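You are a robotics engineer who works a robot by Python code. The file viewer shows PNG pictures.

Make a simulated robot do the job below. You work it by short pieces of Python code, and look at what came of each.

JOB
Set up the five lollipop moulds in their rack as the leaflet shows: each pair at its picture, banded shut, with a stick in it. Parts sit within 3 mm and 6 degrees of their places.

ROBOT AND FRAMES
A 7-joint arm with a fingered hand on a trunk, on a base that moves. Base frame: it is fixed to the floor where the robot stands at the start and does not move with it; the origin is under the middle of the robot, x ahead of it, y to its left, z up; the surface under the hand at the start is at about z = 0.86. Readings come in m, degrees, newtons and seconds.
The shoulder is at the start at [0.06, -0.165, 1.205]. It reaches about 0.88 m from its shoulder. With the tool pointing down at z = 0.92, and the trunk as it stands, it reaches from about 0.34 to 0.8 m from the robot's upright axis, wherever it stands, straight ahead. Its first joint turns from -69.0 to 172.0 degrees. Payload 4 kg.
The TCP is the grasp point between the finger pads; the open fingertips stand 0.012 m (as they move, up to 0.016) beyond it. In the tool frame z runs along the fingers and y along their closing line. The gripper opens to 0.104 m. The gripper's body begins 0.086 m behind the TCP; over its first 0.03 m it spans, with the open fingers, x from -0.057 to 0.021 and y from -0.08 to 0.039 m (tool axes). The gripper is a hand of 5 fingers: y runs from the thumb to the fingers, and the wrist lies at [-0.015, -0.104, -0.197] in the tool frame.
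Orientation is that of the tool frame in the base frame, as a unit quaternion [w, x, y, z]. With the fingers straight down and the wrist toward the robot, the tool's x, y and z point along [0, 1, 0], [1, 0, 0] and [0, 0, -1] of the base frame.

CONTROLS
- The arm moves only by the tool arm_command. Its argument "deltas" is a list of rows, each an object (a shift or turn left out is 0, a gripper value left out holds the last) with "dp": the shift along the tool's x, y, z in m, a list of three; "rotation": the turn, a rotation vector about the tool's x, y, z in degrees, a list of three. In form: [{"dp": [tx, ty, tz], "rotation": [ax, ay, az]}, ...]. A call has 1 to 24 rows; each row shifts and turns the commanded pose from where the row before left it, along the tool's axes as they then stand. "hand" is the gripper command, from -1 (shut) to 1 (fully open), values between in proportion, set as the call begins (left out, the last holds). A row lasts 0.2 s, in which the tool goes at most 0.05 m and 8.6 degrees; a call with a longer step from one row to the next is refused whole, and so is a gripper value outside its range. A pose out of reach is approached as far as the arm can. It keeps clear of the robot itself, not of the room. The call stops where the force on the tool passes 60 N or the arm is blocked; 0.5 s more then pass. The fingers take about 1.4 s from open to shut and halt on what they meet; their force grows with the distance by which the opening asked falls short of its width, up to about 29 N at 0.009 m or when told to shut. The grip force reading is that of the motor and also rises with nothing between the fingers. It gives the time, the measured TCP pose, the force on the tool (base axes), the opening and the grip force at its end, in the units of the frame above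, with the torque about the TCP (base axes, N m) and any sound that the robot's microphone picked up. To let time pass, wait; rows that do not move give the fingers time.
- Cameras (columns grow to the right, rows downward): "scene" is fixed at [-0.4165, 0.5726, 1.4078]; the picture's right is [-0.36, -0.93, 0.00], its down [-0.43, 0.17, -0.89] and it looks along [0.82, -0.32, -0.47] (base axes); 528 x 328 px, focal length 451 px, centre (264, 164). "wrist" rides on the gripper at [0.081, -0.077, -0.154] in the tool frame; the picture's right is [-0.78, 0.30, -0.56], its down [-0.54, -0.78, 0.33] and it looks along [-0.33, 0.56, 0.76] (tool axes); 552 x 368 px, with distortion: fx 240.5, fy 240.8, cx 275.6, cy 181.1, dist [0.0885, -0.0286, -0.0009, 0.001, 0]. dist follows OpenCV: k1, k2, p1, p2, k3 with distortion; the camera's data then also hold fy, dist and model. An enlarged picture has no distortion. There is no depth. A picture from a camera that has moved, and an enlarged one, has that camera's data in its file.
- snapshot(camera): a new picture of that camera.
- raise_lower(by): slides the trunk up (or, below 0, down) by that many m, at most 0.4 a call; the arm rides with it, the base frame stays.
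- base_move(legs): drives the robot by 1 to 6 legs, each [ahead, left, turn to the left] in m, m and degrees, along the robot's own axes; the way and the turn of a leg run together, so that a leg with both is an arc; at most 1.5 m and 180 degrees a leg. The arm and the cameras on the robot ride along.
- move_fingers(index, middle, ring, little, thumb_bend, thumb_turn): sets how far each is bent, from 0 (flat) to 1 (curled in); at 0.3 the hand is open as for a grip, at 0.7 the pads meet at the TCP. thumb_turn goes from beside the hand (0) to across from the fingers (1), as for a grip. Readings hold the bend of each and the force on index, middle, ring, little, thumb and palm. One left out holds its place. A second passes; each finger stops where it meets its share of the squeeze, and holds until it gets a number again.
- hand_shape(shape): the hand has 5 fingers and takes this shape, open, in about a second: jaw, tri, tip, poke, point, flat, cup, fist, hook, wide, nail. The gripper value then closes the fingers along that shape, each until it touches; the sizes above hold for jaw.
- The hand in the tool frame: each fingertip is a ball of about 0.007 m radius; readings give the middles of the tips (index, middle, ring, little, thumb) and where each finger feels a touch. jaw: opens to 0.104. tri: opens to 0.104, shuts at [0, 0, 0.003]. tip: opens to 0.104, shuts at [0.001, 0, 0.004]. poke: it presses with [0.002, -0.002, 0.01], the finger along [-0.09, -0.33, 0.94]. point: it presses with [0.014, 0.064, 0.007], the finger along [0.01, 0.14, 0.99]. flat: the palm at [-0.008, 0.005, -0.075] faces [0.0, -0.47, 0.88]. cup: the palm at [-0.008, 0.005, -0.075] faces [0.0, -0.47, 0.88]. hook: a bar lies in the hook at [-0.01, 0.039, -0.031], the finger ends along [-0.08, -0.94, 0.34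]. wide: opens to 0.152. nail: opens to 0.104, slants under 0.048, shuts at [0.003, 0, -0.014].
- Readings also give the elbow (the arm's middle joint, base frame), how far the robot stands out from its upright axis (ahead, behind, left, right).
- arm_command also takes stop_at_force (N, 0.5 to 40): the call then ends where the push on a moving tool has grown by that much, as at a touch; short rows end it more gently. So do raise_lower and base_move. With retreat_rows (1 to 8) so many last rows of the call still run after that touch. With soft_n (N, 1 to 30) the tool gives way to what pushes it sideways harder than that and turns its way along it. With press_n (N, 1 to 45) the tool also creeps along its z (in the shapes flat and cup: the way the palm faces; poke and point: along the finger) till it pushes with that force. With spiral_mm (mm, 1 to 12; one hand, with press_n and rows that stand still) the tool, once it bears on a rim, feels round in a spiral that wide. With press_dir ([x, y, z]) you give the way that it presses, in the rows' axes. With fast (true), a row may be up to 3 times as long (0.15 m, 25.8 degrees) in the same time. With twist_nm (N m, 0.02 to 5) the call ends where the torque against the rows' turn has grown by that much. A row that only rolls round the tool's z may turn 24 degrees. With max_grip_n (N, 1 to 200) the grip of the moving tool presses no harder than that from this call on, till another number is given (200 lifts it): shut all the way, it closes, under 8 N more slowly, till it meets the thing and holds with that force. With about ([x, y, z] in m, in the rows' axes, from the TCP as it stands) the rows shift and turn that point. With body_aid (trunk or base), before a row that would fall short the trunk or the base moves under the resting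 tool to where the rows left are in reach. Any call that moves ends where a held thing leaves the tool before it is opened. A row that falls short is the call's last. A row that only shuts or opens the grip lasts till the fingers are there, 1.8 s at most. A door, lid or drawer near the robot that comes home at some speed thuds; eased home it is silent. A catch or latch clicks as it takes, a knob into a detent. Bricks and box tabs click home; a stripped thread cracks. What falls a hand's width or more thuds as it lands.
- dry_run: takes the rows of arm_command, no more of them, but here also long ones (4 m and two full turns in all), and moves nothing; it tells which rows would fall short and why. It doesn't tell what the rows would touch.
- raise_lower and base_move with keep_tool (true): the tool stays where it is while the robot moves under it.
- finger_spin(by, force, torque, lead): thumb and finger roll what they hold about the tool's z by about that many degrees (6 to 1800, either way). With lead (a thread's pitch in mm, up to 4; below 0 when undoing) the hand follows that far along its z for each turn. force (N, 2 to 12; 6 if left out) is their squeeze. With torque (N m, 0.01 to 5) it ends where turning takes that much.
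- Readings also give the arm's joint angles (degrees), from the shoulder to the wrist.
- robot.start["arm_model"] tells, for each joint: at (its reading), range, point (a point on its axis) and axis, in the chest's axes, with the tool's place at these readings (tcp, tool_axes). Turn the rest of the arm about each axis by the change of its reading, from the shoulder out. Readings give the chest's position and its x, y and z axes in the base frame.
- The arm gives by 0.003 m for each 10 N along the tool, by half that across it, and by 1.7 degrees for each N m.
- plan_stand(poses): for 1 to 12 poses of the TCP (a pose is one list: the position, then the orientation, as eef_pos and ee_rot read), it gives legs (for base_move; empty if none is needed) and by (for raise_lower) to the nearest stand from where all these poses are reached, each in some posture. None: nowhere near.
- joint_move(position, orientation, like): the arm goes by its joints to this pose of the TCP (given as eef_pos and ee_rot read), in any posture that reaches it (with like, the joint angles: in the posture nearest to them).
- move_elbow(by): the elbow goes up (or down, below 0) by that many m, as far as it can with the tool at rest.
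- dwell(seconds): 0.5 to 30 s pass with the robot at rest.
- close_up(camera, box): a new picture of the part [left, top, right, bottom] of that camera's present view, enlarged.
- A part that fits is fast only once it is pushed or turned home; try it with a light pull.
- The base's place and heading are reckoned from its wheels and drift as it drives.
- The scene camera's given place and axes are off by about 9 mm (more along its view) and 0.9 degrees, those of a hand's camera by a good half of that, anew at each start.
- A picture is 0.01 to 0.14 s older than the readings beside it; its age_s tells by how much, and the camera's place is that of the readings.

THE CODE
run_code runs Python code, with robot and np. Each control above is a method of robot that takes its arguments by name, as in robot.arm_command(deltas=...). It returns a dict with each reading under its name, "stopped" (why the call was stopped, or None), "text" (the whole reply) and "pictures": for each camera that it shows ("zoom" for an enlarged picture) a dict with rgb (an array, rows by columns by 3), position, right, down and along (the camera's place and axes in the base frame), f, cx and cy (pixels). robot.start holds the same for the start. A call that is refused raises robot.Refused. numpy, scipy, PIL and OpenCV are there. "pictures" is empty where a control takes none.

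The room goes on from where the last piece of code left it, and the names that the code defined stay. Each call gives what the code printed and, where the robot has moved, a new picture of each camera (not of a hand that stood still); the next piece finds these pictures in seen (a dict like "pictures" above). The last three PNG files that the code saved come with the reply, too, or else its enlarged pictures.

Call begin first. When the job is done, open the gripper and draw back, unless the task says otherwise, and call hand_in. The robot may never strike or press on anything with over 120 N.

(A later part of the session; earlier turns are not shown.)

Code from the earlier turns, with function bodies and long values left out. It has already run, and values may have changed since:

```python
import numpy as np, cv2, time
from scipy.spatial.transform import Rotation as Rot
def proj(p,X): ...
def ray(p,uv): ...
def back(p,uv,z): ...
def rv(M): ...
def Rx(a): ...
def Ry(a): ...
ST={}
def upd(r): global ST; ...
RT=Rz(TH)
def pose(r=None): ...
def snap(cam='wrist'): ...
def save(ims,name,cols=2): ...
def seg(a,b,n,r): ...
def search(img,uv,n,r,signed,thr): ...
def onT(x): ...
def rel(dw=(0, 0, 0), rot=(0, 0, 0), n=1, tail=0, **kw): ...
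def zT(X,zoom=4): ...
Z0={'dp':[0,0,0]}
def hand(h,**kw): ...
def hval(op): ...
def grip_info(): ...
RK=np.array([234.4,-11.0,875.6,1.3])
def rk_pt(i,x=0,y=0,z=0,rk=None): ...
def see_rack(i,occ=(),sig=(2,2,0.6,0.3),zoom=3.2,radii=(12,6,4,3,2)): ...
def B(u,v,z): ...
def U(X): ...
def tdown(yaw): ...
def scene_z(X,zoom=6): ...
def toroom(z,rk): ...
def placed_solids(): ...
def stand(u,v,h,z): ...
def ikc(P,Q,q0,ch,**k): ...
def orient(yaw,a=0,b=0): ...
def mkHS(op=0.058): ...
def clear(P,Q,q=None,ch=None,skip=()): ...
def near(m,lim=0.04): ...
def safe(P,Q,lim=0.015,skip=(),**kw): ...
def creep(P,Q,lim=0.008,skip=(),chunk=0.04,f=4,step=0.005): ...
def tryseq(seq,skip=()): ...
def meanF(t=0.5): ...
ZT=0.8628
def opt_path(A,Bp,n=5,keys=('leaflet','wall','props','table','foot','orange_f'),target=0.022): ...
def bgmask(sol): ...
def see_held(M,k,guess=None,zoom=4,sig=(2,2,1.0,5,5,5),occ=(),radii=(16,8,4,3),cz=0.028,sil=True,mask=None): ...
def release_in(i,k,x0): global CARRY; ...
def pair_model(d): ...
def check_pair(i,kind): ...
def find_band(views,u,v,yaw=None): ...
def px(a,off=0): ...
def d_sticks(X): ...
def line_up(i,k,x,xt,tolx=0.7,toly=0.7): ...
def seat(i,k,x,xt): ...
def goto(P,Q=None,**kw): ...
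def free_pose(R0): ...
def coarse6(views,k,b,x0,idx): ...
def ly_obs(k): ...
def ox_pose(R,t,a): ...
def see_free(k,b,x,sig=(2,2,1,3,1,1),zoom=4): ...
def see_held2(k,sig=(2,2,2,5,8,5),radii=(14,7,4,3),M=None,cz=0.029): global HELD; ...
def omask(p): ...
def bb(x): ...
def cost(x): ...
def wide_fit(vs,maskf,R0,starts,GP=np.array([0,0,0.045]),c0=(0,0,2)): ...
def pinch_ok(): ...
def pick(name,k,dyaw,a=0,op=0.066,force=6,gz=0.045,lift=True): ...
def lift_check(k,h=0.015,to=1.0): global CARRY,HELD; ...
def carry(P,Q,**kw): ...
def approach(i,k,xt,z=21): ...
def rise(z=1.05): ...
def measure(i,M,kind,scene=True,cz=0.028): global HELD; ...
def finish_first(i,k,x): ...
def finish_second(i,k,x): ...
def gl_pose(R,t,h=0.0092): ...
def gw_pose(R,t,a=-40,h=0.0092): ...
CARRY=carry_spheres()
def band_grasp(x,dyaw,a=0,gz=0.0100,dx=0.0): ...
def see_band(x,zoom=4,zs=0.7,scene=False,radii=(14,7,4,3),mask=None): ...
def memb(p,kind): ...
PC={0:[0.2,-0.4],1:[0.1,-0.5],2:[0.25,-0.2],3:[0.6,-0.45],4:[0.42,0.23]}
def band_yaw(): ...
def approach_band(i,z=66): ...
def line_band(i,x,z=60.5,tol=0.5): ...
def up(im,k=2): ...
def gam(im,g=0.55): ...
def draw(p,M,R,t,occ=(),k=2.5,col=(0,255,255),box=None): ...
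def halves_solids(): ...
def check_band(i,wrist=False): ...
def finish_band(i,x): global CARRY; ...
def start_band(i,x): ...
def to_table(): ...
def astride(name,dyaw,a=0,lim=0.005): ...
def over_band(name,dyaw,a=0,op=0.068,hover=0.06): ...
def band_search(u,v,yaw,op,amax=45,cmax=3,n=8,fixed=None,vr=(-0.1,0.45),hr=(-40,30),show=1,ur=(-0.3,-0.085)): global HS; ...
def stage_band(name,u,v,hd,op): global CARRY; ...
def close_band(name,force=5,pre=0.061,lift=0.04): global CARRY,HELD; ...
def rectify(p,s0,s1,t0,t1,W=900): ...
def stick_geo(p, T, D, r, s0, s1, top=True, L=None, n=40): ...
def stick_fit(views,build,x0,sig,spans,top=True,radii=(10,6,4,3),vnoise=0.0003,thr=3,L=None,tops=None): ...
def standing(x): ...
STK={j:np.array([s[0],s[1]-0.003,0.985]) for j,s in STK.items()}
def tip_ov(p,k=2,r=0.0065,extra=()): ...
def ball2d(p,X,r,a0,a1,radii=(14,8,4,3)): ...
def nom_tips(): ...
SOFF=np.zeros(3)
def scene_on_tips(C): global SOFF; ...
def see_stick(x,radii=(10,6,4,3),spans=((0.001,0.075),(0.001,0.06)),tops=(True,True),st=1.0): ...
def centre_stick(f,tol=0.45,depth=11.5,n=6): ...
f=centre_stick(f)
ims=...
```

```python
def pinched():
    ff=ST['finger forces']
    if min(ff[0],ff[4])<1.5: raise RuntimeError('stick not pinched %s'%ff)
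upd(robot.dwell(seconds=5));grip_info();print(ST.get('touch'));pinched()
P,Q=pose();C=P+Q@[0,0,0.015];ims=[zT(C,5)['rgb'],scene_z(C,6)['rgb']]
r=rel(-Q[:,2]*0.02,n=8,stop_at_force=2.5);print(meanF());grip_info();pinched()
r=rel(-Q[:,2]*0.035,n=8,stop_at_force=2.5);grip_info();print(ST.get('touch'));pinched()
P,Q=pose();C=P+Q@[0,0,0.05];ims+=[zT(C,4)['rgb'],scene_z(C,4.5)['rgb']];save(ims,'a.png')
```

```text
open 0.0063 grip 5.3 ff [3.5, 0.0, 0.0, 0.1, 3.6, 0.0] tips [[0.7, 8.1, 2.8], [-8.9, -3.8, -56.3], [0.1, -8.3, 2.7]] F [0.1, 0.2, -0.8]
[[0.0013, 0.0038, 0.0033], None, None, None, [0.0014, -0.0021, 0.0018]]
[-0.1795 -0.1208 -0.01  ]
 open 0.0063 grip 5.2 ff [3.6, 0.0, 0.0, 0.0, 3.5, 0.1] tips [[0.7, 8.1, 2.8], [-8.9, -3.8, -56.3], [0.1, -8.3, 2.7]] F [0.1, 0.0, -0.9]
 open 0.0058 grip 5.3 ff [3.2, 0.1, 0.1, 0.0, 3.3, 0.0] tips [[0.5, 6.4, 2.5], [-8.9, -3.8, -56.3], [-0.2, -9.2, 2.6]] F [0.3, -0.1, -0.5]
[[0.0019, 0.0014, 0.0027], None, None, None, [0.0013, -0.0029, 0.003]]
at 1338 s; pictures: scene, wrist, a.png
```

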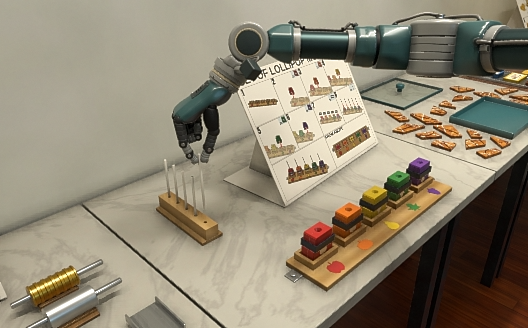

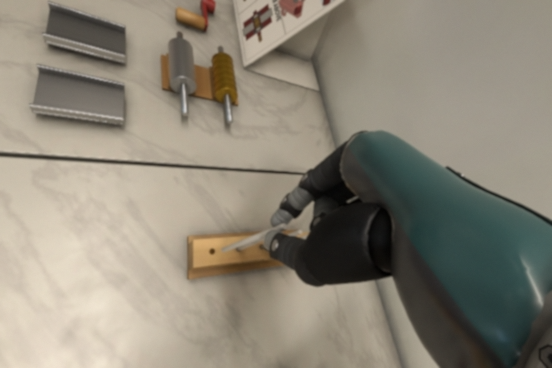

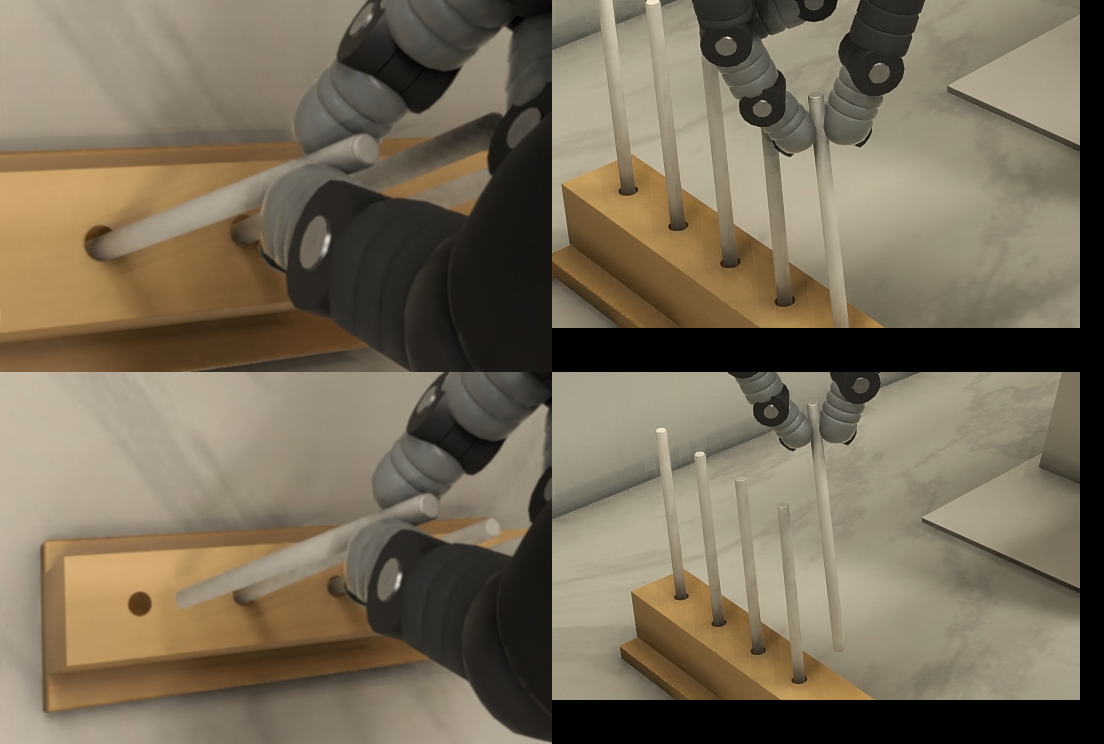

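```python
def held_builder(P,Q):
    def b(x):
        D=np.array([np.radians(x[3]),np.radians(x[4]),1.0]);D/=np.linalg.norm(D);G=np.array([x[0],x[1],3.3])/1000
        return P+Q@(G-D*x[2]/1000),Q@D,0.00245,x[5]/1000
    return b
def see_hstick(x0,sig=(1,1,1.5,1.5,1.5,3),radii=(10,6,4,3),scene=True,vn=0.0002):
    P,Q=pose();C=P+Q@[0,0,0.04];vs=[zT(C,4)]
    if scene:
        s=scene_z(P+Q@[0,0,0.05],4.5);s['position']=s['position']+SOFF;vs.append(s)
    L=x0[5]/1000
    f=stick_fit(vs,held_builder(P,Q),x0,sig,[(0.002,L-0.003),(0.025,L-0.003)][:len(vs)],radii=radii,vnoise=vn,tops=[True]*len(vs));f['vs']=vs
    f['tip']=Q.T@(f['T']+f['D']*f['L']-P);print(' held stick',f['x'].round(1),'inl %.2f'%f['inl'],'tip in tool',(f['tip']*1000).round(1));return f
g=see_hstick(np.array([0.8,-0.5,12.5,0,0,118.]),vn=0.0005);save([up(i) for i in g['ims']],'a.png',1)
P,Q=pose();a=zT(P+Q@[0,0,0.015],5)['rgb'];save([ims[0],a,cv2.absdiff(ims[0],a)],'b.png')
```

```text
held stick [  1.   -0.4  11.6  -0.7  -1.4 112.4] inl 0.90 tip in tool [ -0.2  -2.8 104.1]
at 1338 s; pictures: a.png, b.png
```

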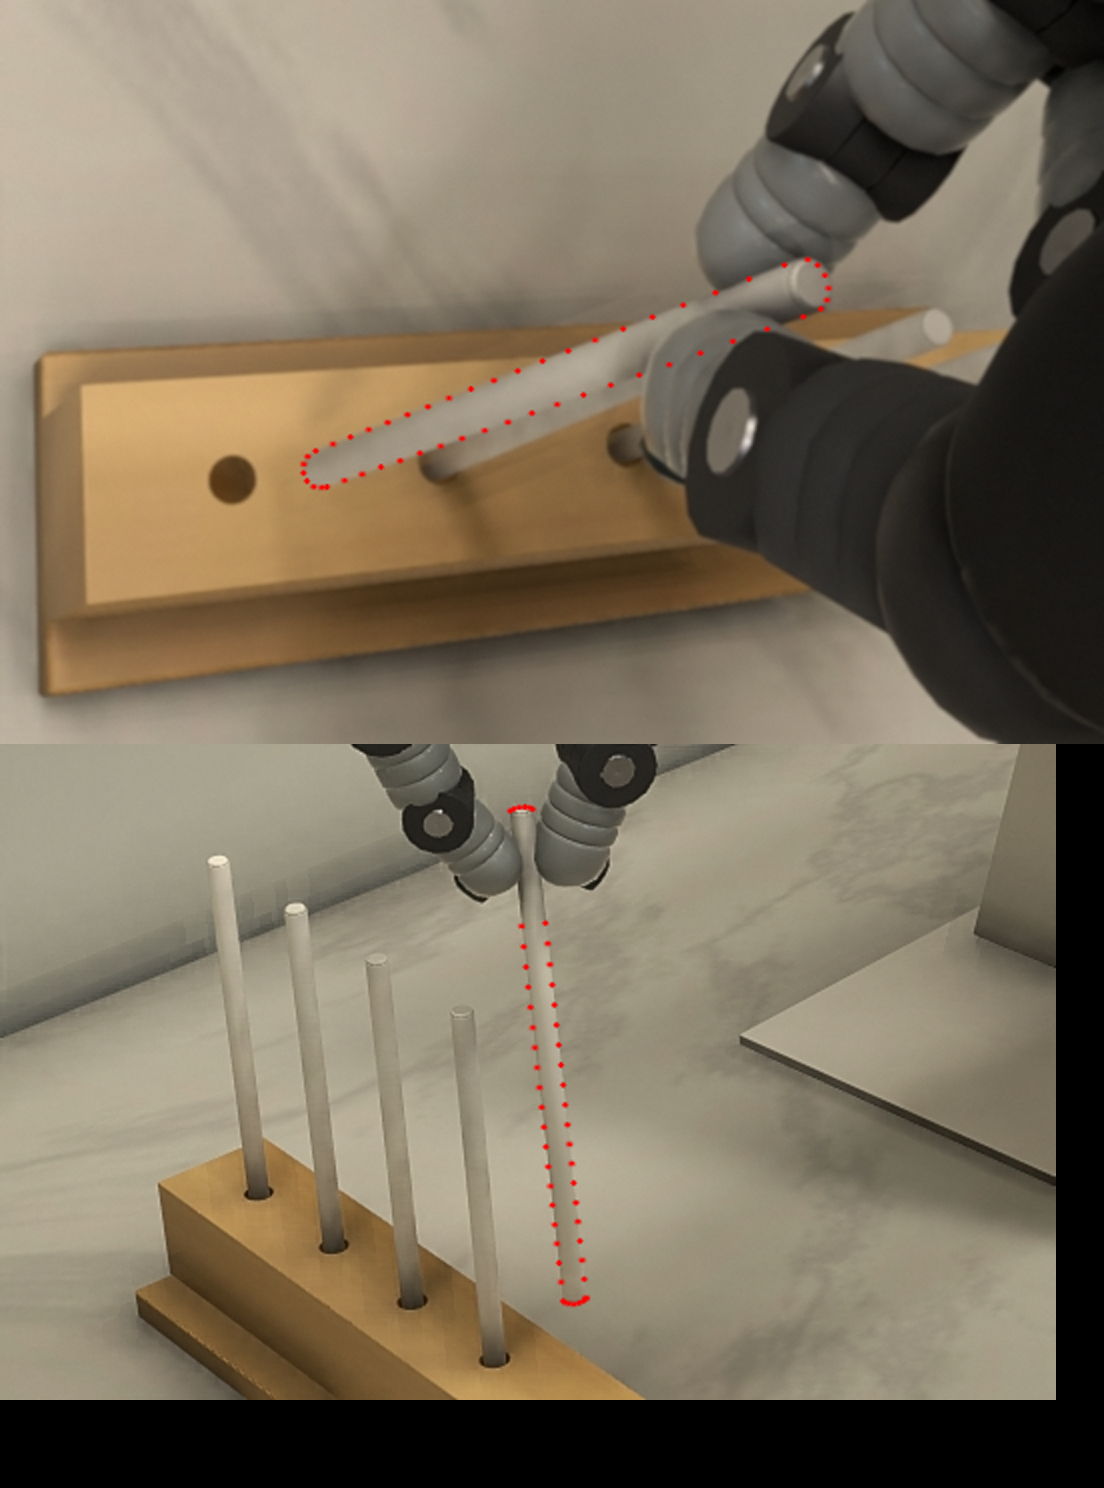

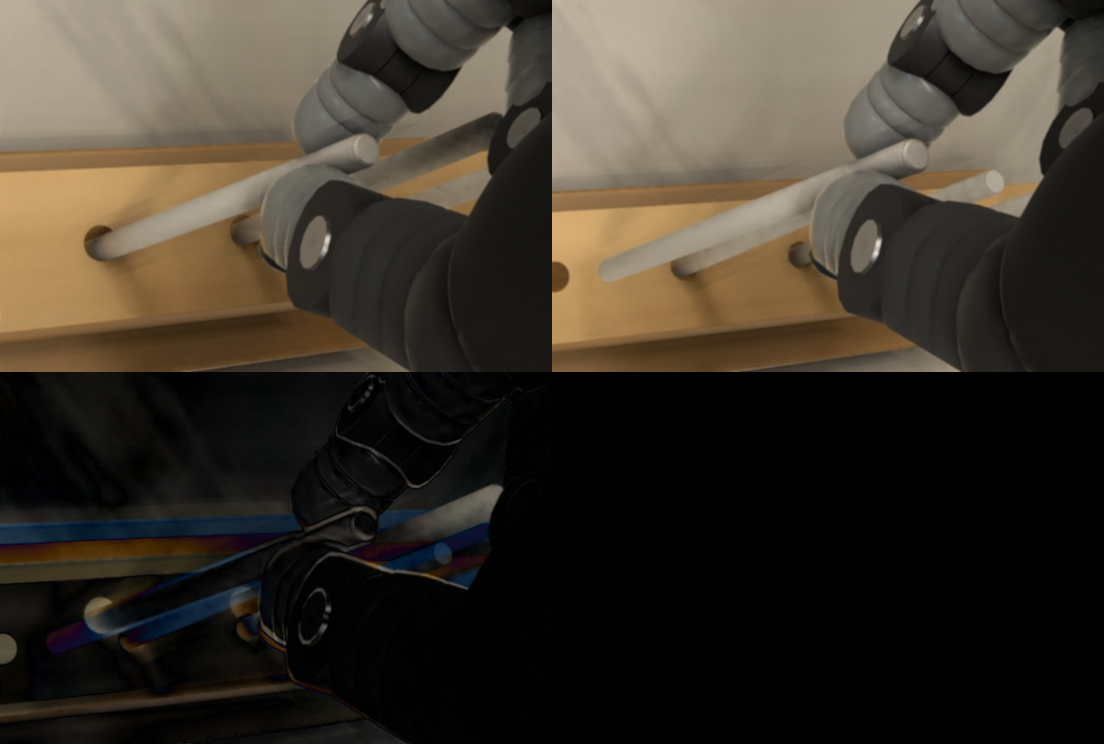

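```python
HSX=g['x'].copy();STK.pop(0)
def stick_tool(x):
    T,D,r,L=held_builder(np.zeros(3),np.eye(3))(x);return T,D,L
def set_carry(x):
    global CARRY
    T,D,L=stick_tool(x);CARRY=np.c_[T+np.linspace(0.02,L,12)[:,None]*D,np.full(12,0.003)]
def stick_target(Xtip,yaw=60):
    T,D,L=stick_tool(HSX);Q=tdown(yaw);a=np.cross(D,[0,0,1.]);Q=Q@Rot.from_rotvec(a).as_matrix();return Xtip-Q@(T+L*D),Q
def stick_in_rack(i,spans=None,bottom=True,vis=None):
    P,Q=pose();T,D,L=stick_tool(HSX);tip=P+Q@(T+L*D);k=see_rack(i,placed_solids(),zoom=3.6)
    vis=L-0.002 if vis is None else vis
    w=toroom(zT(P+Q@[0,0,0.05],4),k['rk']);s=scene_z(rk_pt(i,0,0,98),5)
    R1,t1=onT(k['rk']);R0,t0=onT(RK);Dm=R0@R1.T;tip=t0+Dm@(tip-t1);Dw=R0.T@Dm@Q@D;c=rk_pt(i)
    def b(x):
        d=R0@np.array([-np.radians(x[3]),-np.radians(x[4]),-1.0]);d/=np.linalg.norm(d);X=c+R0@x[:3]/1000;return X-d*L,d,0.00245,(L if bottom else None)
    x0=np.r_[R0.T@(tip-c)*1000,-np.degrees(Dw[:2])]
    f=stick_fit([w,s],b,x0,[1.5,1.5,1,1,1],[(0.002,vis),(0.028,vis)],radii=(8,5,3),vnoise=0.0003,tops=[True,False])
    print(' tip by hand',x0.round(1),'by both',f['x'].round(1),'inl %.2f'%f['inl']);f['ims']+=k['ims'];f['raw']=[w['rgb'],s['rgb']];return f
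def nudge_stick(x,xt,step=0.002,**kw):
    R0=onT(RK)[0];P,Q=pose();T,D,L=stick_tool(HSX);tip=P+Q@(T+L*D);d=np.array(xt,float)-x
    Dm=R0@Ry(d[3])@Rx(-d[4])@R0.T
    return goto(tip+R0@d[:3]/1000+Dm@(P-tip),Dm@Q,step=step,**kw)
set_carry(HSX)
P,Q=pose();safe(P+RT@[-0.03,0,0.035],Q,step=0.012,lim=0.008);pinched()
safe(*stick_target(B(0.33,0.2,0.975)),step=0.018,astep=3);pinched()
safe(*stick_target(rk_pt(4,0,0,95)),step=0.02,astep=3);pinched()
safe(*stick_target(rk_pt(4,*PC[4],64)),step=0.008,lim=0.002,stop_at_force=2);pinched();grip_info()
g=see_hstick(HSX,sig=(0.4,0.4,0.7,1,1,0.3),scene=False)
f=stick_in_rack(4);save(f['ims']+g['ims'],'a.png')
```

```text
STOPPED stopped in row 6: the held thing left the tool; the commanded pose is now the measured one
at [0.3633 0.2256 1.0739] err mm [32.3 25.9 -5.2] deg 2.07 F [-0.2, -1.3, 0.4] q [82.0, 28.2, -80.7, 90.2, 83.9, -57.8, 2.2]
Traceback (most recent call last):
  File "code209", line 25, in <module>
    safe(*stick_target(B(0.33,0.2,0.975)),step=0.018,astep=3);pinched()
    ~~~~^^^^^^^^^^^^^^^^^^^^^^^^^^^^^^^^^^^^^^^^^^^^^^^^^^^^^
  File "code58", line 8, in safe
    return goto(P,Q,**kw)
  File "code92", line 7, in goto
    if r['stopped'] and 'as much as was asked' not in r['stopped']: raise RuntimeError(r['stopped'])
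                                                                    ^^^^^^^^^^^^^^^^^^^^^^^^^^^^^^^^
RuntimeError: stopped in row 6: the held thing left the tool; the commanded pose is now the measured one
at 1341 s; pictures: scene, wrist
```

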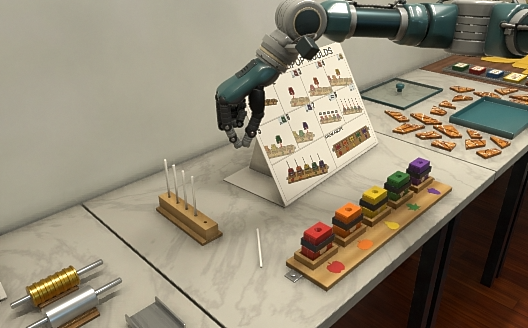

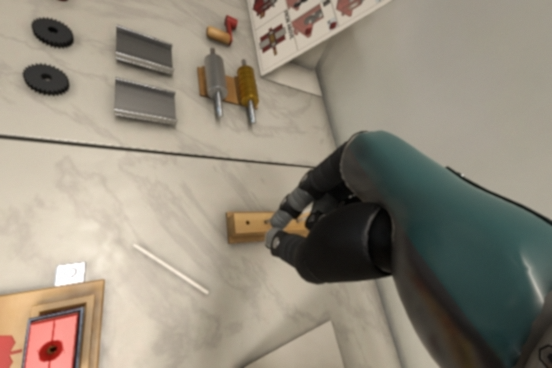

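```python
CARRY=None;print(ST['text'][-600:])
a=snap('scene')['rgb'];upd(robot.dwell(seconds=2));b_=snap('scene')['rgb']
X=B(0.33,0.225,ZT);w=zT(X,3.5);s=scene_z(X,5);save([a,b_,w['rgb'],s['rgb']],'a.png')
```

```text
, [-0.0253, -0.0072, -0.0577], [-0.0355, -0.0081, -0.0634], [-0.0001, -0.0064, 0.002]]
joint angles: [82.0, 28.2, -80.7, 90.2, 83.9, -57.8, 2.2]
elbow: [0.2061, -0.0629, 1.2445]
joints allow a turn about the tool's z of: [180.0, -100.0]
trunk travel left (down, up): [-0.778, 0.132]
robot x, y, heading: [-0.2468, 0.0869, 22.7]
stands out: [0.644, 0.24, 0.24, 0.38]
chest position: [-0.2448, 0.0819, 1.2833]
chest axes: [[0.9221, 0.3869, -0.0038], [-0.3869, 0.9221, 0.0009], [0.0038, 0.0006, 1.0]]
heard: thud
stopped in row 6: the held thing left the tool; the commanded pose is now the measured one
at 1343 s; pictures: scene, wrist, a.png
```

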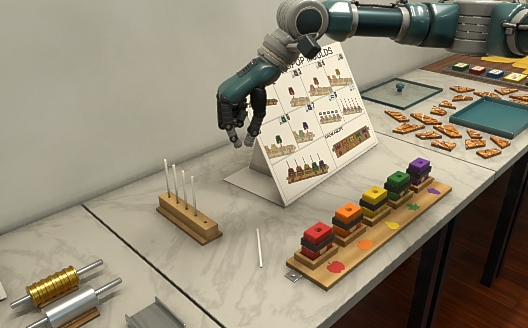

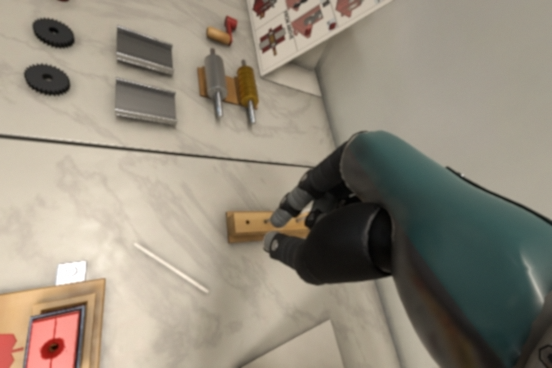

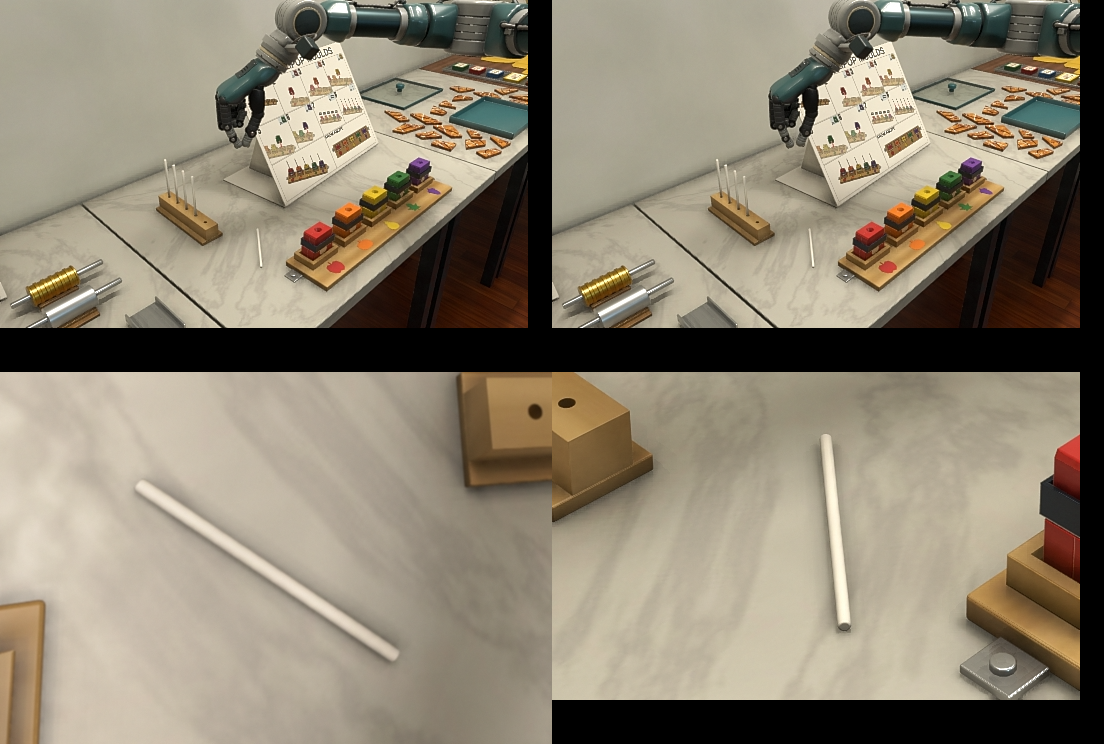

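```python
safe(B(0.3,0.3,1.1),tdown(52))
ims=[]
for shp,ops in(('nail',(0.015,0.004)),('tri',(0.015,0.004))):
    upd(robot.hand_shape(shape=shp))
    for op in ops:
        hand(hval(op),max_grip_n=5);upd(robot.dwell(seconds=0.5));print(shp,op,ST['opening'],ST['bend'],(np.array(ST['fingertips'])*1000).round(1).tolist())
        P,Q=pose();C=P+Q@[0,0,-0.015];ims+=[gam(zT(C,3.5)['rgb'],0.7),gam(scene_z(C,6)['rgb'],0.7)]
save(ims[:4],'a.png');save(ims[4:],'b.png')
```

```text
nail 0.015 0.0153 [0.73, 0.93, 0.95, 0.96, 0.5, 1.0] [[2.9, 15.6, -13.7], [-9.4, -3.3, -47.9], [-25.3, -6.7, -55.2], [-36.5, -7.5, -61.7], [1.5, -15.2, -15.5]]
nail 0.004 0.0048 [0.75, 0.93, 0.95, 0.96, 0.5, 1.0] [[4.4, 10.6, -13.5], [-9.4, -3.3, -47.9], [-25.3, -6.7, -55.2], [-36.5, -7.5, -61.7], [3.4, -10.3, -14.7]]
tri 0.015 0.0173 [0.65, 0.64, 0.95, 0.96, 0.63, 1.0] [[8.6, 14.1, 4.1], [-8.9, 14.6, 4.3], [-24.7, -6.9, -55.1], [-35.9, -7.9, -60.6], [0.2, -16.3, 2.1]]
tri 0.004 0.0035 [0.68, 0.69, 0.95, 0.96, 0.69, 1.0] [[9.0, 8.7, 4.0], [-9.0, 8.6, 4.5], [-25.0, -7.3, -54.6], [-35.8, -8.5, -61.8], [0.3, -10.0, 3.4]]
at 1355 s; pictures: scene, wrist, a.png, b.png
```

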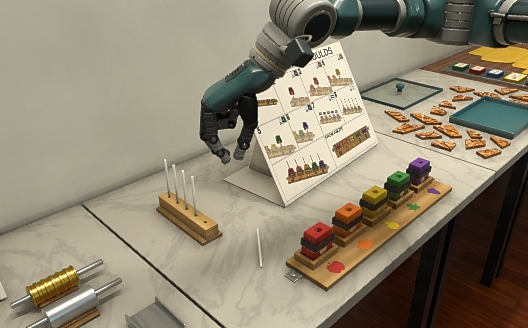

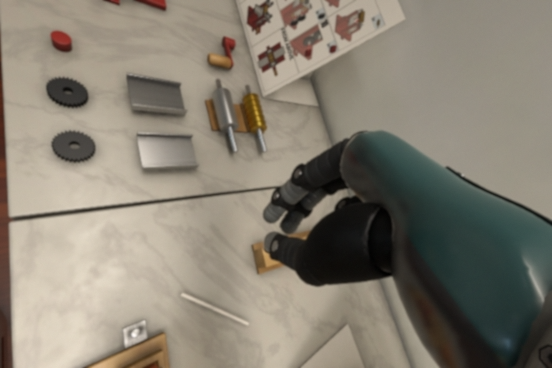

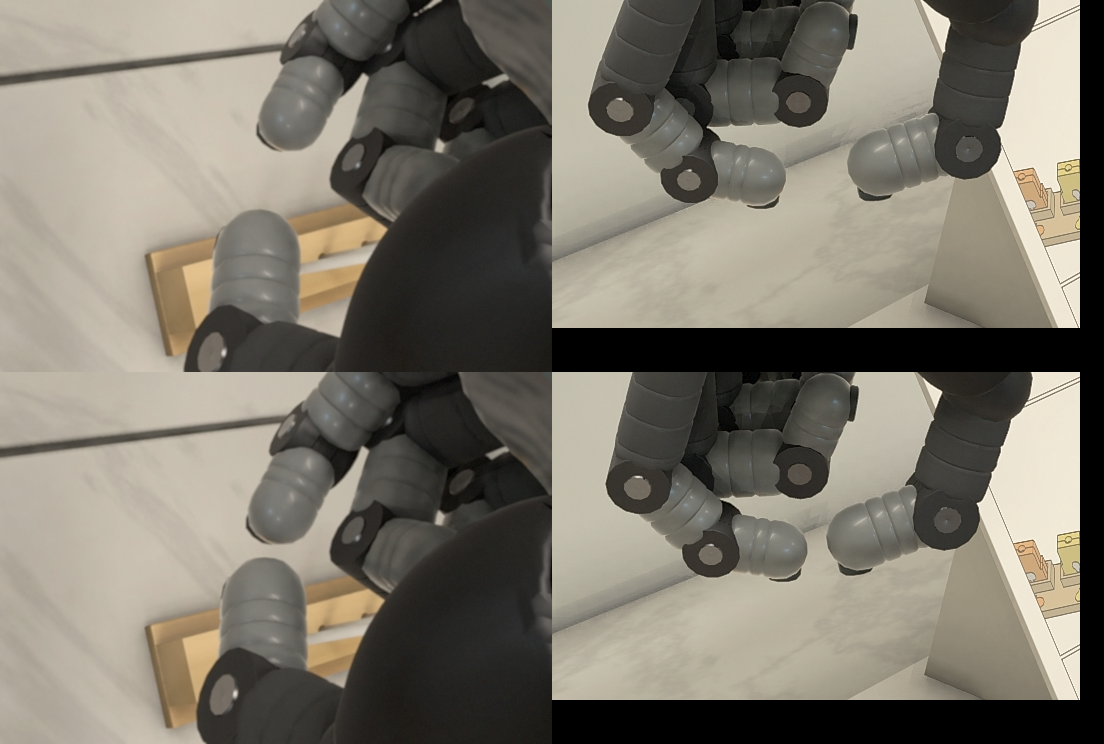

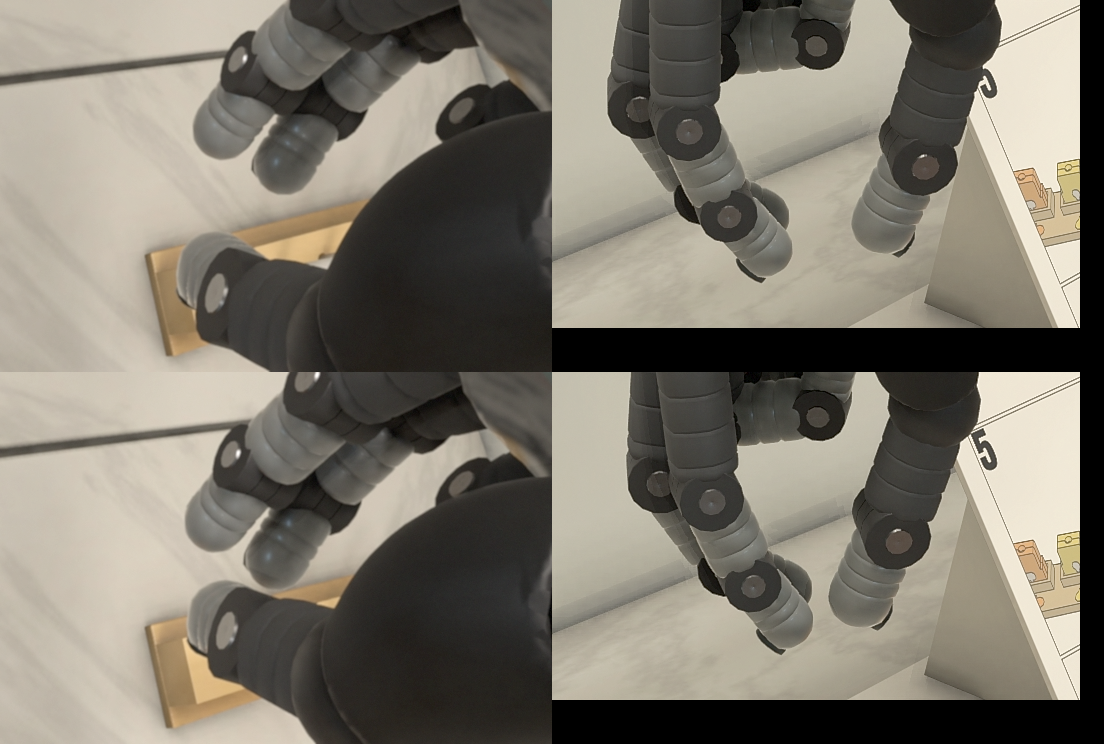

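```python
upd(robot.hand_shape(shape='nail'));hand(hval(0.016))
E1=U(back(w,np.array([139.,113.]),ZT+0.0025));E2=U(back(w,np.array([396.,284.]),ZT+0.0025));print(E1,E2,np.linalg.norm(E1-E2))
print(U(back(s,np.array([273.5,65.]),ZT+0.0025)),U(back(s,np.array([293,255.]),ZT+0.0025)))
```

```text
[0.2845 0.2564 0.8653] [0.374  0.185  0.8653] 0.11447472289766612
[0.3738 0.1813 0.8653] [0.2842 0.2542 0.8653]
at 1359 s; pictures: scene, wrist
```

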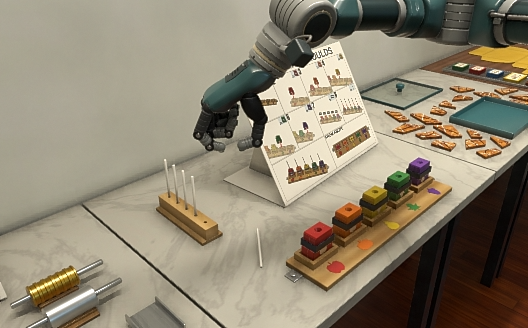

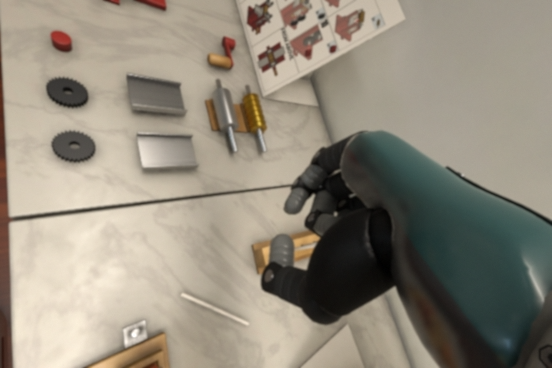

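```python
def mkHSnail(op=0.005):
    H=mkHS(op);k=op/2
    H=H[(H[:,2]<-0.05)|(H[:,0]<-0.008)]
    A=seg([0.003,0.008+k,-0.014],[0.003,0.027+k,-0.014],3,0.0075)+seg([0.003,0.027+k,-0.014],[0.005,0.046+0.5*k,-0.033],3,0.009)+seg([0.005,0.046+0.5*k,-0.033],[0.012,0.031,-0.08],5,0.009)
    A+=seg([0.003,-0.008-k,-0.015],[0.002,-0.032-k,-0.018],3,0.009)+seg([0.002,-0.032-k,-0.018],[0,-0.042,-0.052],4,0.011)
    return np.vstack([H,A])
HS=mkHSnail()
def walk(seq,st,q0,P0=None,Q0=None,skip=()):
    ch=stand(*st);q=np.array(q0,float);out=[]
    for P,Q in seq:
        if P0 is None: P0,Q0=P,Q
        w=rv(Q0.T@Q);n=int(max(2,np.linalg.norm(P-P0)/0.03,np.degrees(np.linalg.norm(w))/8));m={};okk=True
        for s in np.linspace(0,1,n+1):
            p=P0+(P-P0)*s;R=Q0@Rot.from_rotvec(w*s).as_matrix();q,ok=ikc(p,R,q,ch,marg=8)[:2];okk&=ok
            for k,v in clear(p,R,q,ch,skip=skip).items(): m[k]=min(m.get(k,9),v)
        out.append((okk,q.round(0),near(m,0.03)));P0,Q0=P,Q
    return out
q0=ST['joint angles'];print(q0)
for st in([-0.21,0.16,0,1.285],[-0.35,0.2,0,1.285],[-0.35,0.3,0,1.2]):
    for yaw,a in((90,-90),(110,-90),(70,-90),(-45,90),(-70,90),(-20,90)):
        Q=orient(yaw,a);X=rk_pt(0,0,0,57.5+58)-Q@[0.0035,0,-0.0095]
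        o=walk([(B(0.25,0.25,1.1),tdown(52)),(X+[0,0,0.1],orient(yaw,0)),(X+[0,0,0.06],Q),(X,Q)],st,q0)
        print(st,yaw,a,[k[0] for k in o],o[-1][1:])
```

```text
[86.5, 19.9, -84.0, 101.1, 68.1, -63.7, 32.9]
[-0.21, 0.16, 0, 1.285] 90 -90 [True, True, False, True] (array([  75.,   34., -138.,  125.,  -58.,  -78.,   33.]), {})
[-0.21, 0.16, 0, 1.285] 110 -90 [True, True, True, True] (array([  5.,  47., -47., 121., -15.,   5., -41.]), {'table': 0.028})
[-0.21, 0.16, 0, 1.285] 70 -90 [True, True, False, True] (array([  73.,   18., -137.,  123.,  -39., -106.,   30.]), {})
[-0.21, 0.16, 0, 1.285] -45 90 [True, True, False, True] (array([-25.,   4., -24., 118., -81., -16., 164.]), {'mould0': 0.003, 'mould1': 0.007})
[-0.21, 0.16, 0, 1.285] -70 90 [True, True, False, False] (array([-27.,  -3., -30., 113., -98., -46., 164.]), {'mould0': 0.004, 'mould1': 0.027})
[-0.21, 0.16, 0, 1.285] -20 90 [True, True, False, True] (array([-12.,  29., -29., 117., -56.,  -4., 164.]), {'mould0': 0.006, 'mould1': -0.005})
[-0.35, 0.2, 0, 1.285] 90 -90 [True, True, True, True] (array([ 15.,  36., -43., 106., -40.,  -8., -14.]), {})
[-0.35, 0.2, 0, 1.285] 110 -90 [True, True, True, True] (array([   8.,   19.,  -13.,   97.,   99.,  -43., -164.]), {'table': 0.028})
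[-0.35, 0.2, 0, 1.285] 70 -90 [True, True, True, True] (array([ 54.,  38., -98., 108., -47., -63.,  20.]), {})
[-0.35, 0.2, 0, 1.285] -45 90 [True, True, True, True] (array([  2.,  16., -28., 102., -60., -23., 164.]), {'mould0': 0.003, 'mould1': 0.007})
[-0.35, 0.2, 0, 1.285] -70 90 [True, True, False, False] (array([ -5., -13., -17.,  98., -90., -32., 164.]), {'mould0': 0.004, 'mould1': 0.027})
[-0.35, 0.2, 0, 1.285] -20 90 [True, True, True, True] (array([ 11.,  30., -33.,  96., -30.,   2., 152.]), {'mould0': 0.006, 'mould1': -0.005})
[-0.35, 0.3, 0, 1.2] 90 -90 [True, True, True, True] (array([ 17.,  55., -36., 116.,  -8.,  -5., -28.]), {})
[-0.35, 0.3, 0, 1.2] 110 -90 [True, True, True, True] (array([  14.,   46.,  -19.,  104.,  125.,  -35., -164.]), {'table': 0.028})
[-0.35, 0.3, 0, 1.2] 70 -90 [True, True, True, True] (array([ 50.,  58., -81., 121., -40., -49.,  14.]), {})
[-0.35, 0.3, 0, 1.2] -45 90 [True, True, True, True] (array([  7.,  41., -29., 116., -37., -32., 164.]), {'mould0': 0.003, 'mould1': 0.007})
[-0.35, 0.3, 0, 1.2] -70 90 [True, True, True, True] (array([ 13.,  29., -39., 116., -51., -65., 164.]), {'mould0': 0.004, 'mould1': 0.027})
[-0.35, 0.3, 0, 1.2] -20 90 [True, True, True, True] (array([ 14.,  52., -31., 105.,  -5.,   2., 146.]), {'mould0': 0.006, 'mould1': -0.005})
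at 1359 s; pictures: none, as the robot has not moved
```

```python
HS=mkHSnail(0.016)
def lying(x):
    d=RT@np.array([np.cos(np.radians(x[2])),np.sin(np.radians(x[2])),0]);return B(x[0]/1000,x[1]/1000,x[3]/1000),d,0.00245,0.1125
def see_lying(x,radii=(12,6,4,3),zs=0.7):
    T,D,r,L=lying(x);z=zT(T+D*0.05,2.6)
    f=stick_fit([z],lying,x,[3,3,2,zs],[(0.003,0.11)],radii=radii,vnoise=0.0001);print(' lying',f['x'].round(1),'inl %.2f'%f['inl']);return f
def nail_pose(x,s=0.028,h=0.012):
    T,D,r,L=lying(x);Q=tdown(x[2]-90);G=T+D*s;G[2]=ZT+0.0075+h;return G-Q@[0.003,0,-0.0145],Q
xl=np.array([374,185,141.4,865.3])
tryseq([nail_pose(xl,h=0.08),nail_pose(xl,h=0.0)])
safe(*nail_pose(xl,h=0.08));safe(*nail_pose(xl,h=0.025),step=0.012,lim=0.008)
f=see_lying(xl);save([up(f['ims'][0])],'a.png')
```

```text
[0.354 0.201 0.936] True [ 72.  30. -91.  91.  64. -44.  16.] {}
[0.354 0.201 0.856] True [ 65.  27. -93.  83.  60. -37.  13.] {'sticks': 0.014, 'table': -0.002}
 lying [372.4 186.5 141.2 864.8] inl 0.75
at 1362 s; pictures: scene, wrist, a.png
```

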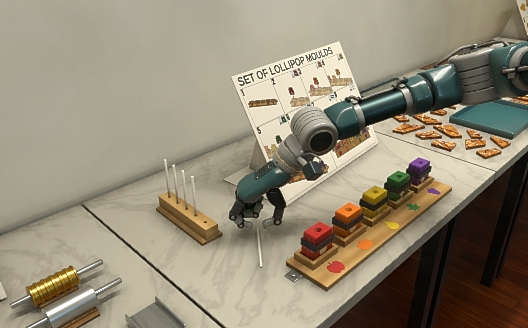

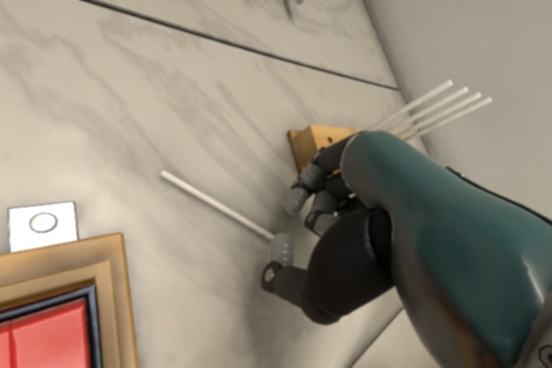

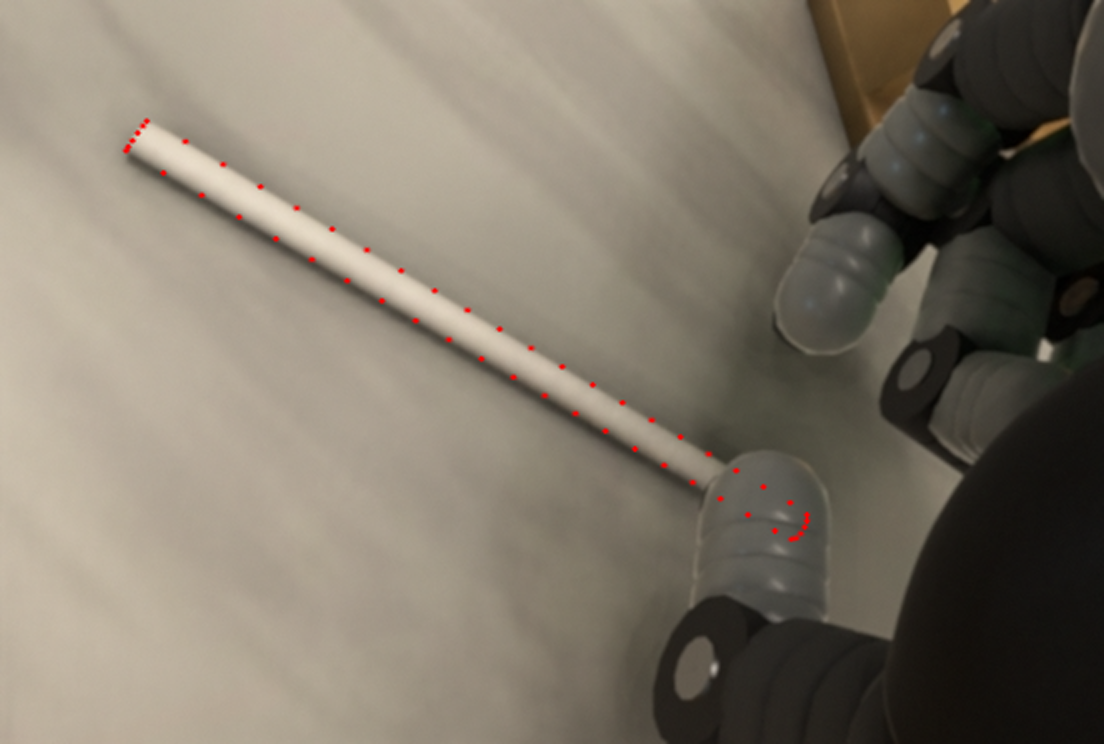

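```python
xl=f['x'].copy();creep(*nail_pose(xl,h=0.005),skip=('table',),lim=0.006,f=2.5)
f=see_lying(xl,radii=(8,4,3));xl=f['x'].copy();P2,Q2=nail_pose(xl,h=0.004);print((pose()[1].T@(P2-pose()[0])*1000).round(1));goto(P2,Q2,stop_at_force=2.5)
r=upd(robot.arm_command(deltas=[Z0]*10,press_n=3));print(r['stopped'],meanF());grip_info();print(ST.get('touch'),U(pose()[0]))
P,Q=pose();C=P+Q@[0.01,0,-0.012];save([gam(zT(C,4)['rgb'],0.7),gam(scene_z(C,6)['rgb'],0.7)],'a.png')
```

```text
crept to [0.3525 0.2022 0.8606] q [64.8, 27.7, -92.4, 85.1, 58.0, -38.4, 16.0] {'sticks': 0.016}
 lying [372.2 185.2 141.1 864.7] inl 0.80
[-1.  -0.9  0.8]
None [0.8016 0.319  3.39  ]
 open 0.0166 grip 0.0 ff [3.2, 0.0, 0.0, 0.1, 0.0, 0.0] tips [[2.6, 14.9, -14.9], [-9.4, -3.8, -46.9], [2.8, -16.2, -15.0]] F [0.9, 1.3, 3.6]
[[0.0065, 0.0131, -0.0069], None, None, None, None] [0.3527 0.201  0.8523]
at 1368 s; pictures: scene, wrist, a.png
```

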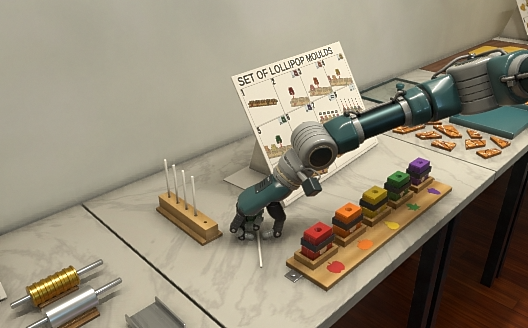

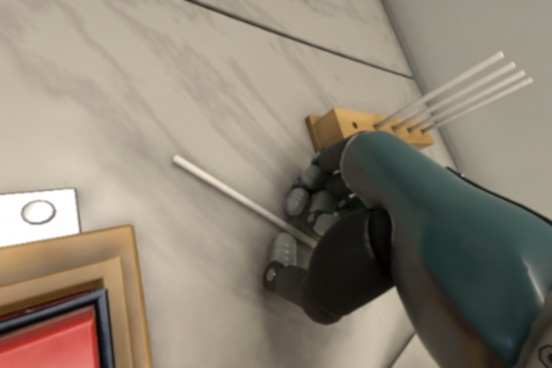

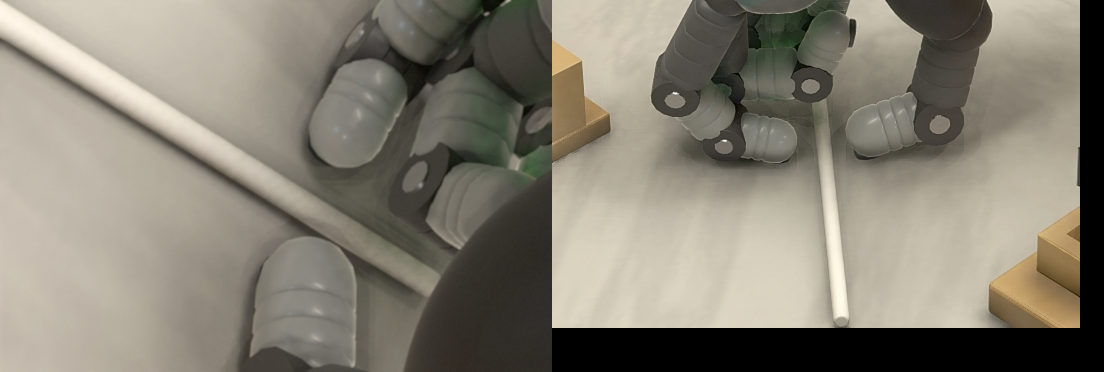

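```python
r=upd(robot.arm_command(deltas=[Z0]*6,hand=-1,max_grip_n=5,press_n=3));print(r['stopped']);grip_info();print(ST.get('touch'))
P,Q=pose();C=P+Q@[0.01,0,-0.012];ims=[gam(zT(C,4)['rgb'],0.7),gam(scene_z(C,6)['rgb'],0.7)]
rel([0,0,0.016],n=3,tail=2);grip_info();print(ST.get('touch'))
P,Q=pose();C=P+Q@[0.01,0,-0.012];ims+=[gam(zT(C,4)['rgb'],0.7),gam(scene_z(C,6)['rgb'],0.7)];save(ims,'a.png')
```

```text
None
 open 0.001 grip 4.9 ff [5.4, 0.0, 0.0, 0.0, 2.7, 0.0] tips [[3.8, 5.6, -13.8], [-8.4, -3.0, -55.8], [2.5, -9.7, -15.6]] F [-0.6, 0.6, 2.0]
[[0.0037, 0.0049, -0.0074], None, None, None, [0.0017, -0.003, -0.0113]]
 open 0.0 grip 5.2 ff [4.1, 0.0, 0.0, 0.0, 3.6, 0.1] tips [[4.9, 5.1, -14.1], [-7.5, -1.8, -56.6], [3.2, -7.7, -17.3]] F [-1.0, -0.4, 0.3]
[[0.003, -0.0004, -0.0091], None, None, None, [0.0019, -0.003, -0.01]]
at 1371 s; pictures: scene, wrist, a.png
```

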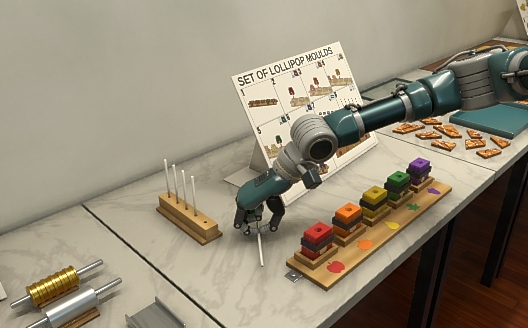

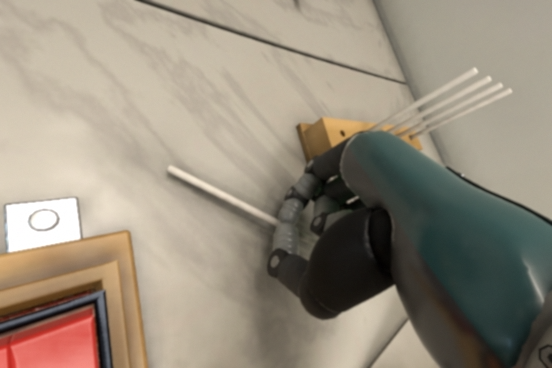

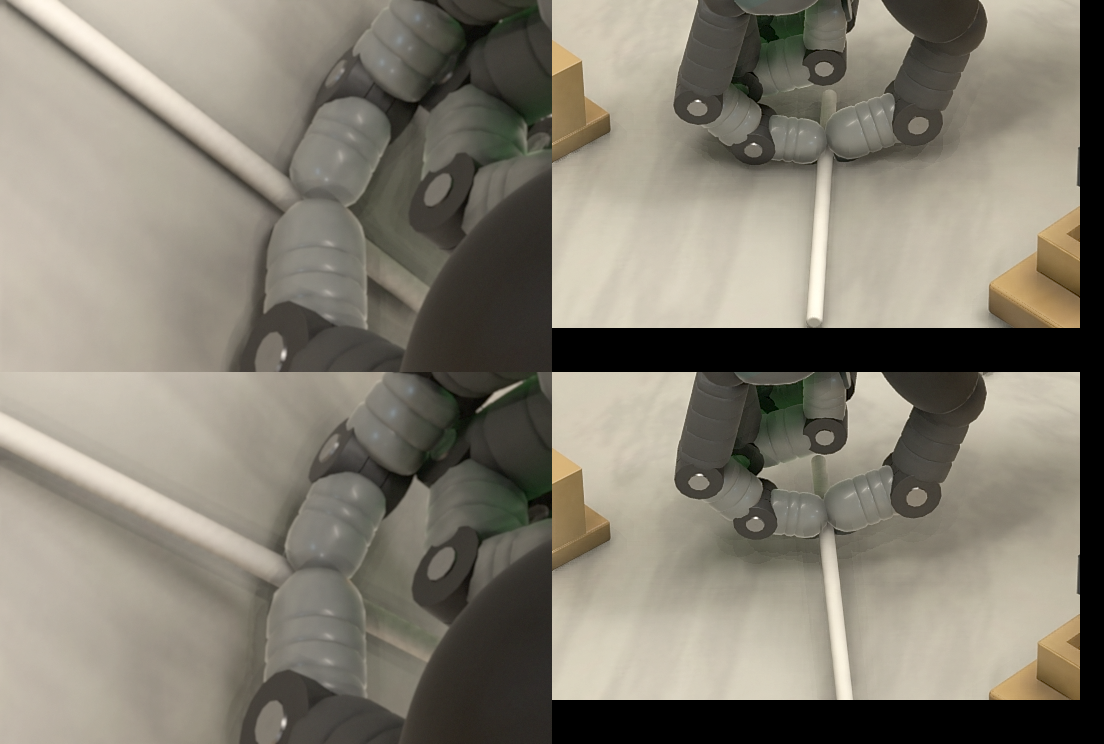

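```python
def nail_builder(P,Q):
    def b(x):      # y,z of the axis at tool x=3 mm; length behind that point; slopes toward y and z (deg)
        D=np.array([1.0,np.tan(np.radians(x[3])),np.tan(np.radians(x[4]))]);D/=np.linalg.norm(D);G=np.array([3,x[0],x[1]])/1000
        return P+Q@(G-D*x[2]/1000),Q@D,0.00245,0.1125
    return b
def see_nstick(x0,sig=(1,1,2,3,3),radii=(16,8,4,3),scene=True,vn=0.001):
    P,Q=pose();T,D,r,L=nail_builder(P,Q)(x0);vs=[zT(T+D*0.065,2.6)]
    if scene: vs.append(scene_z(T+D*0.06,5))
    a=(x0[2]+11)/1000
    f=stick_fit(vs,nail_builder(P,Q),x0,sig,[(a,0.11)]*len(vs),radii=radii,vnoise=vn,tops=[False]*len(vs));f['vs']=vs
    f['tip']=Q.T@(f['T']+f['D']*f['L']-P+f['dv'][0]*-0.001);print(' nail stick',f['x'].round(1),'inl %.2f'%f['inl'],'tip in tool',(f['tip']*1000).round(1),f['dv'].round(1).tolist());return f
g=see_nstick(np.array([-1.5,-8,28,-1,0.]));a0=g['vs'][0]['rgb'];ims=g['ims'];NX=g['x'].copy()
upd(robot.dwell(seconds=6))
for d in([0,0.03,0],[0,-0.03,0],[-0.03,0,0],[0.03,0,0]): rel(RT@np.array(d)*[1,1,1] if d[1]==0 else RT@np.array([-0.5*d[1],0.5*d[1],0]),n=2)
grip_info();print(ST.get('touch'))
g=see_nstick(NX);save(ims+g['ims'],'a.png')
```

```text
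nail stick [ -1.4 -10.4  29.9  -0.9   7.7] inl 0.85 tip in tool [87.  -1.8  0.9] [[1.8, -1.5, 0.2], [-1.9, 1.5, -2.5]]
 open 0.0 grip 4.9 ff [6.6, 0.0, 0.0, 0.0, 4.7, 0.0] tips [[4.5, 4.9, -14.3], [-7.5, -1.8, -56.6], [3.0, -8.3, -14.5]] F [0.9, -0.4, -0.5]
[[0.0015, -0.0004, -0.0086], None, None, None, [0.002, -0.003, -0.01]]
 nail stick [ -1.7 -11.2  29.3   0.6   9.1] inl 0.89 tip in tool [86.5  0.2  2.2] [[1.1, -1.3, 0.3], [-0.7, 1.4, -1.2]]
at 1380 s; pictures: scene, wrist, a.png
```

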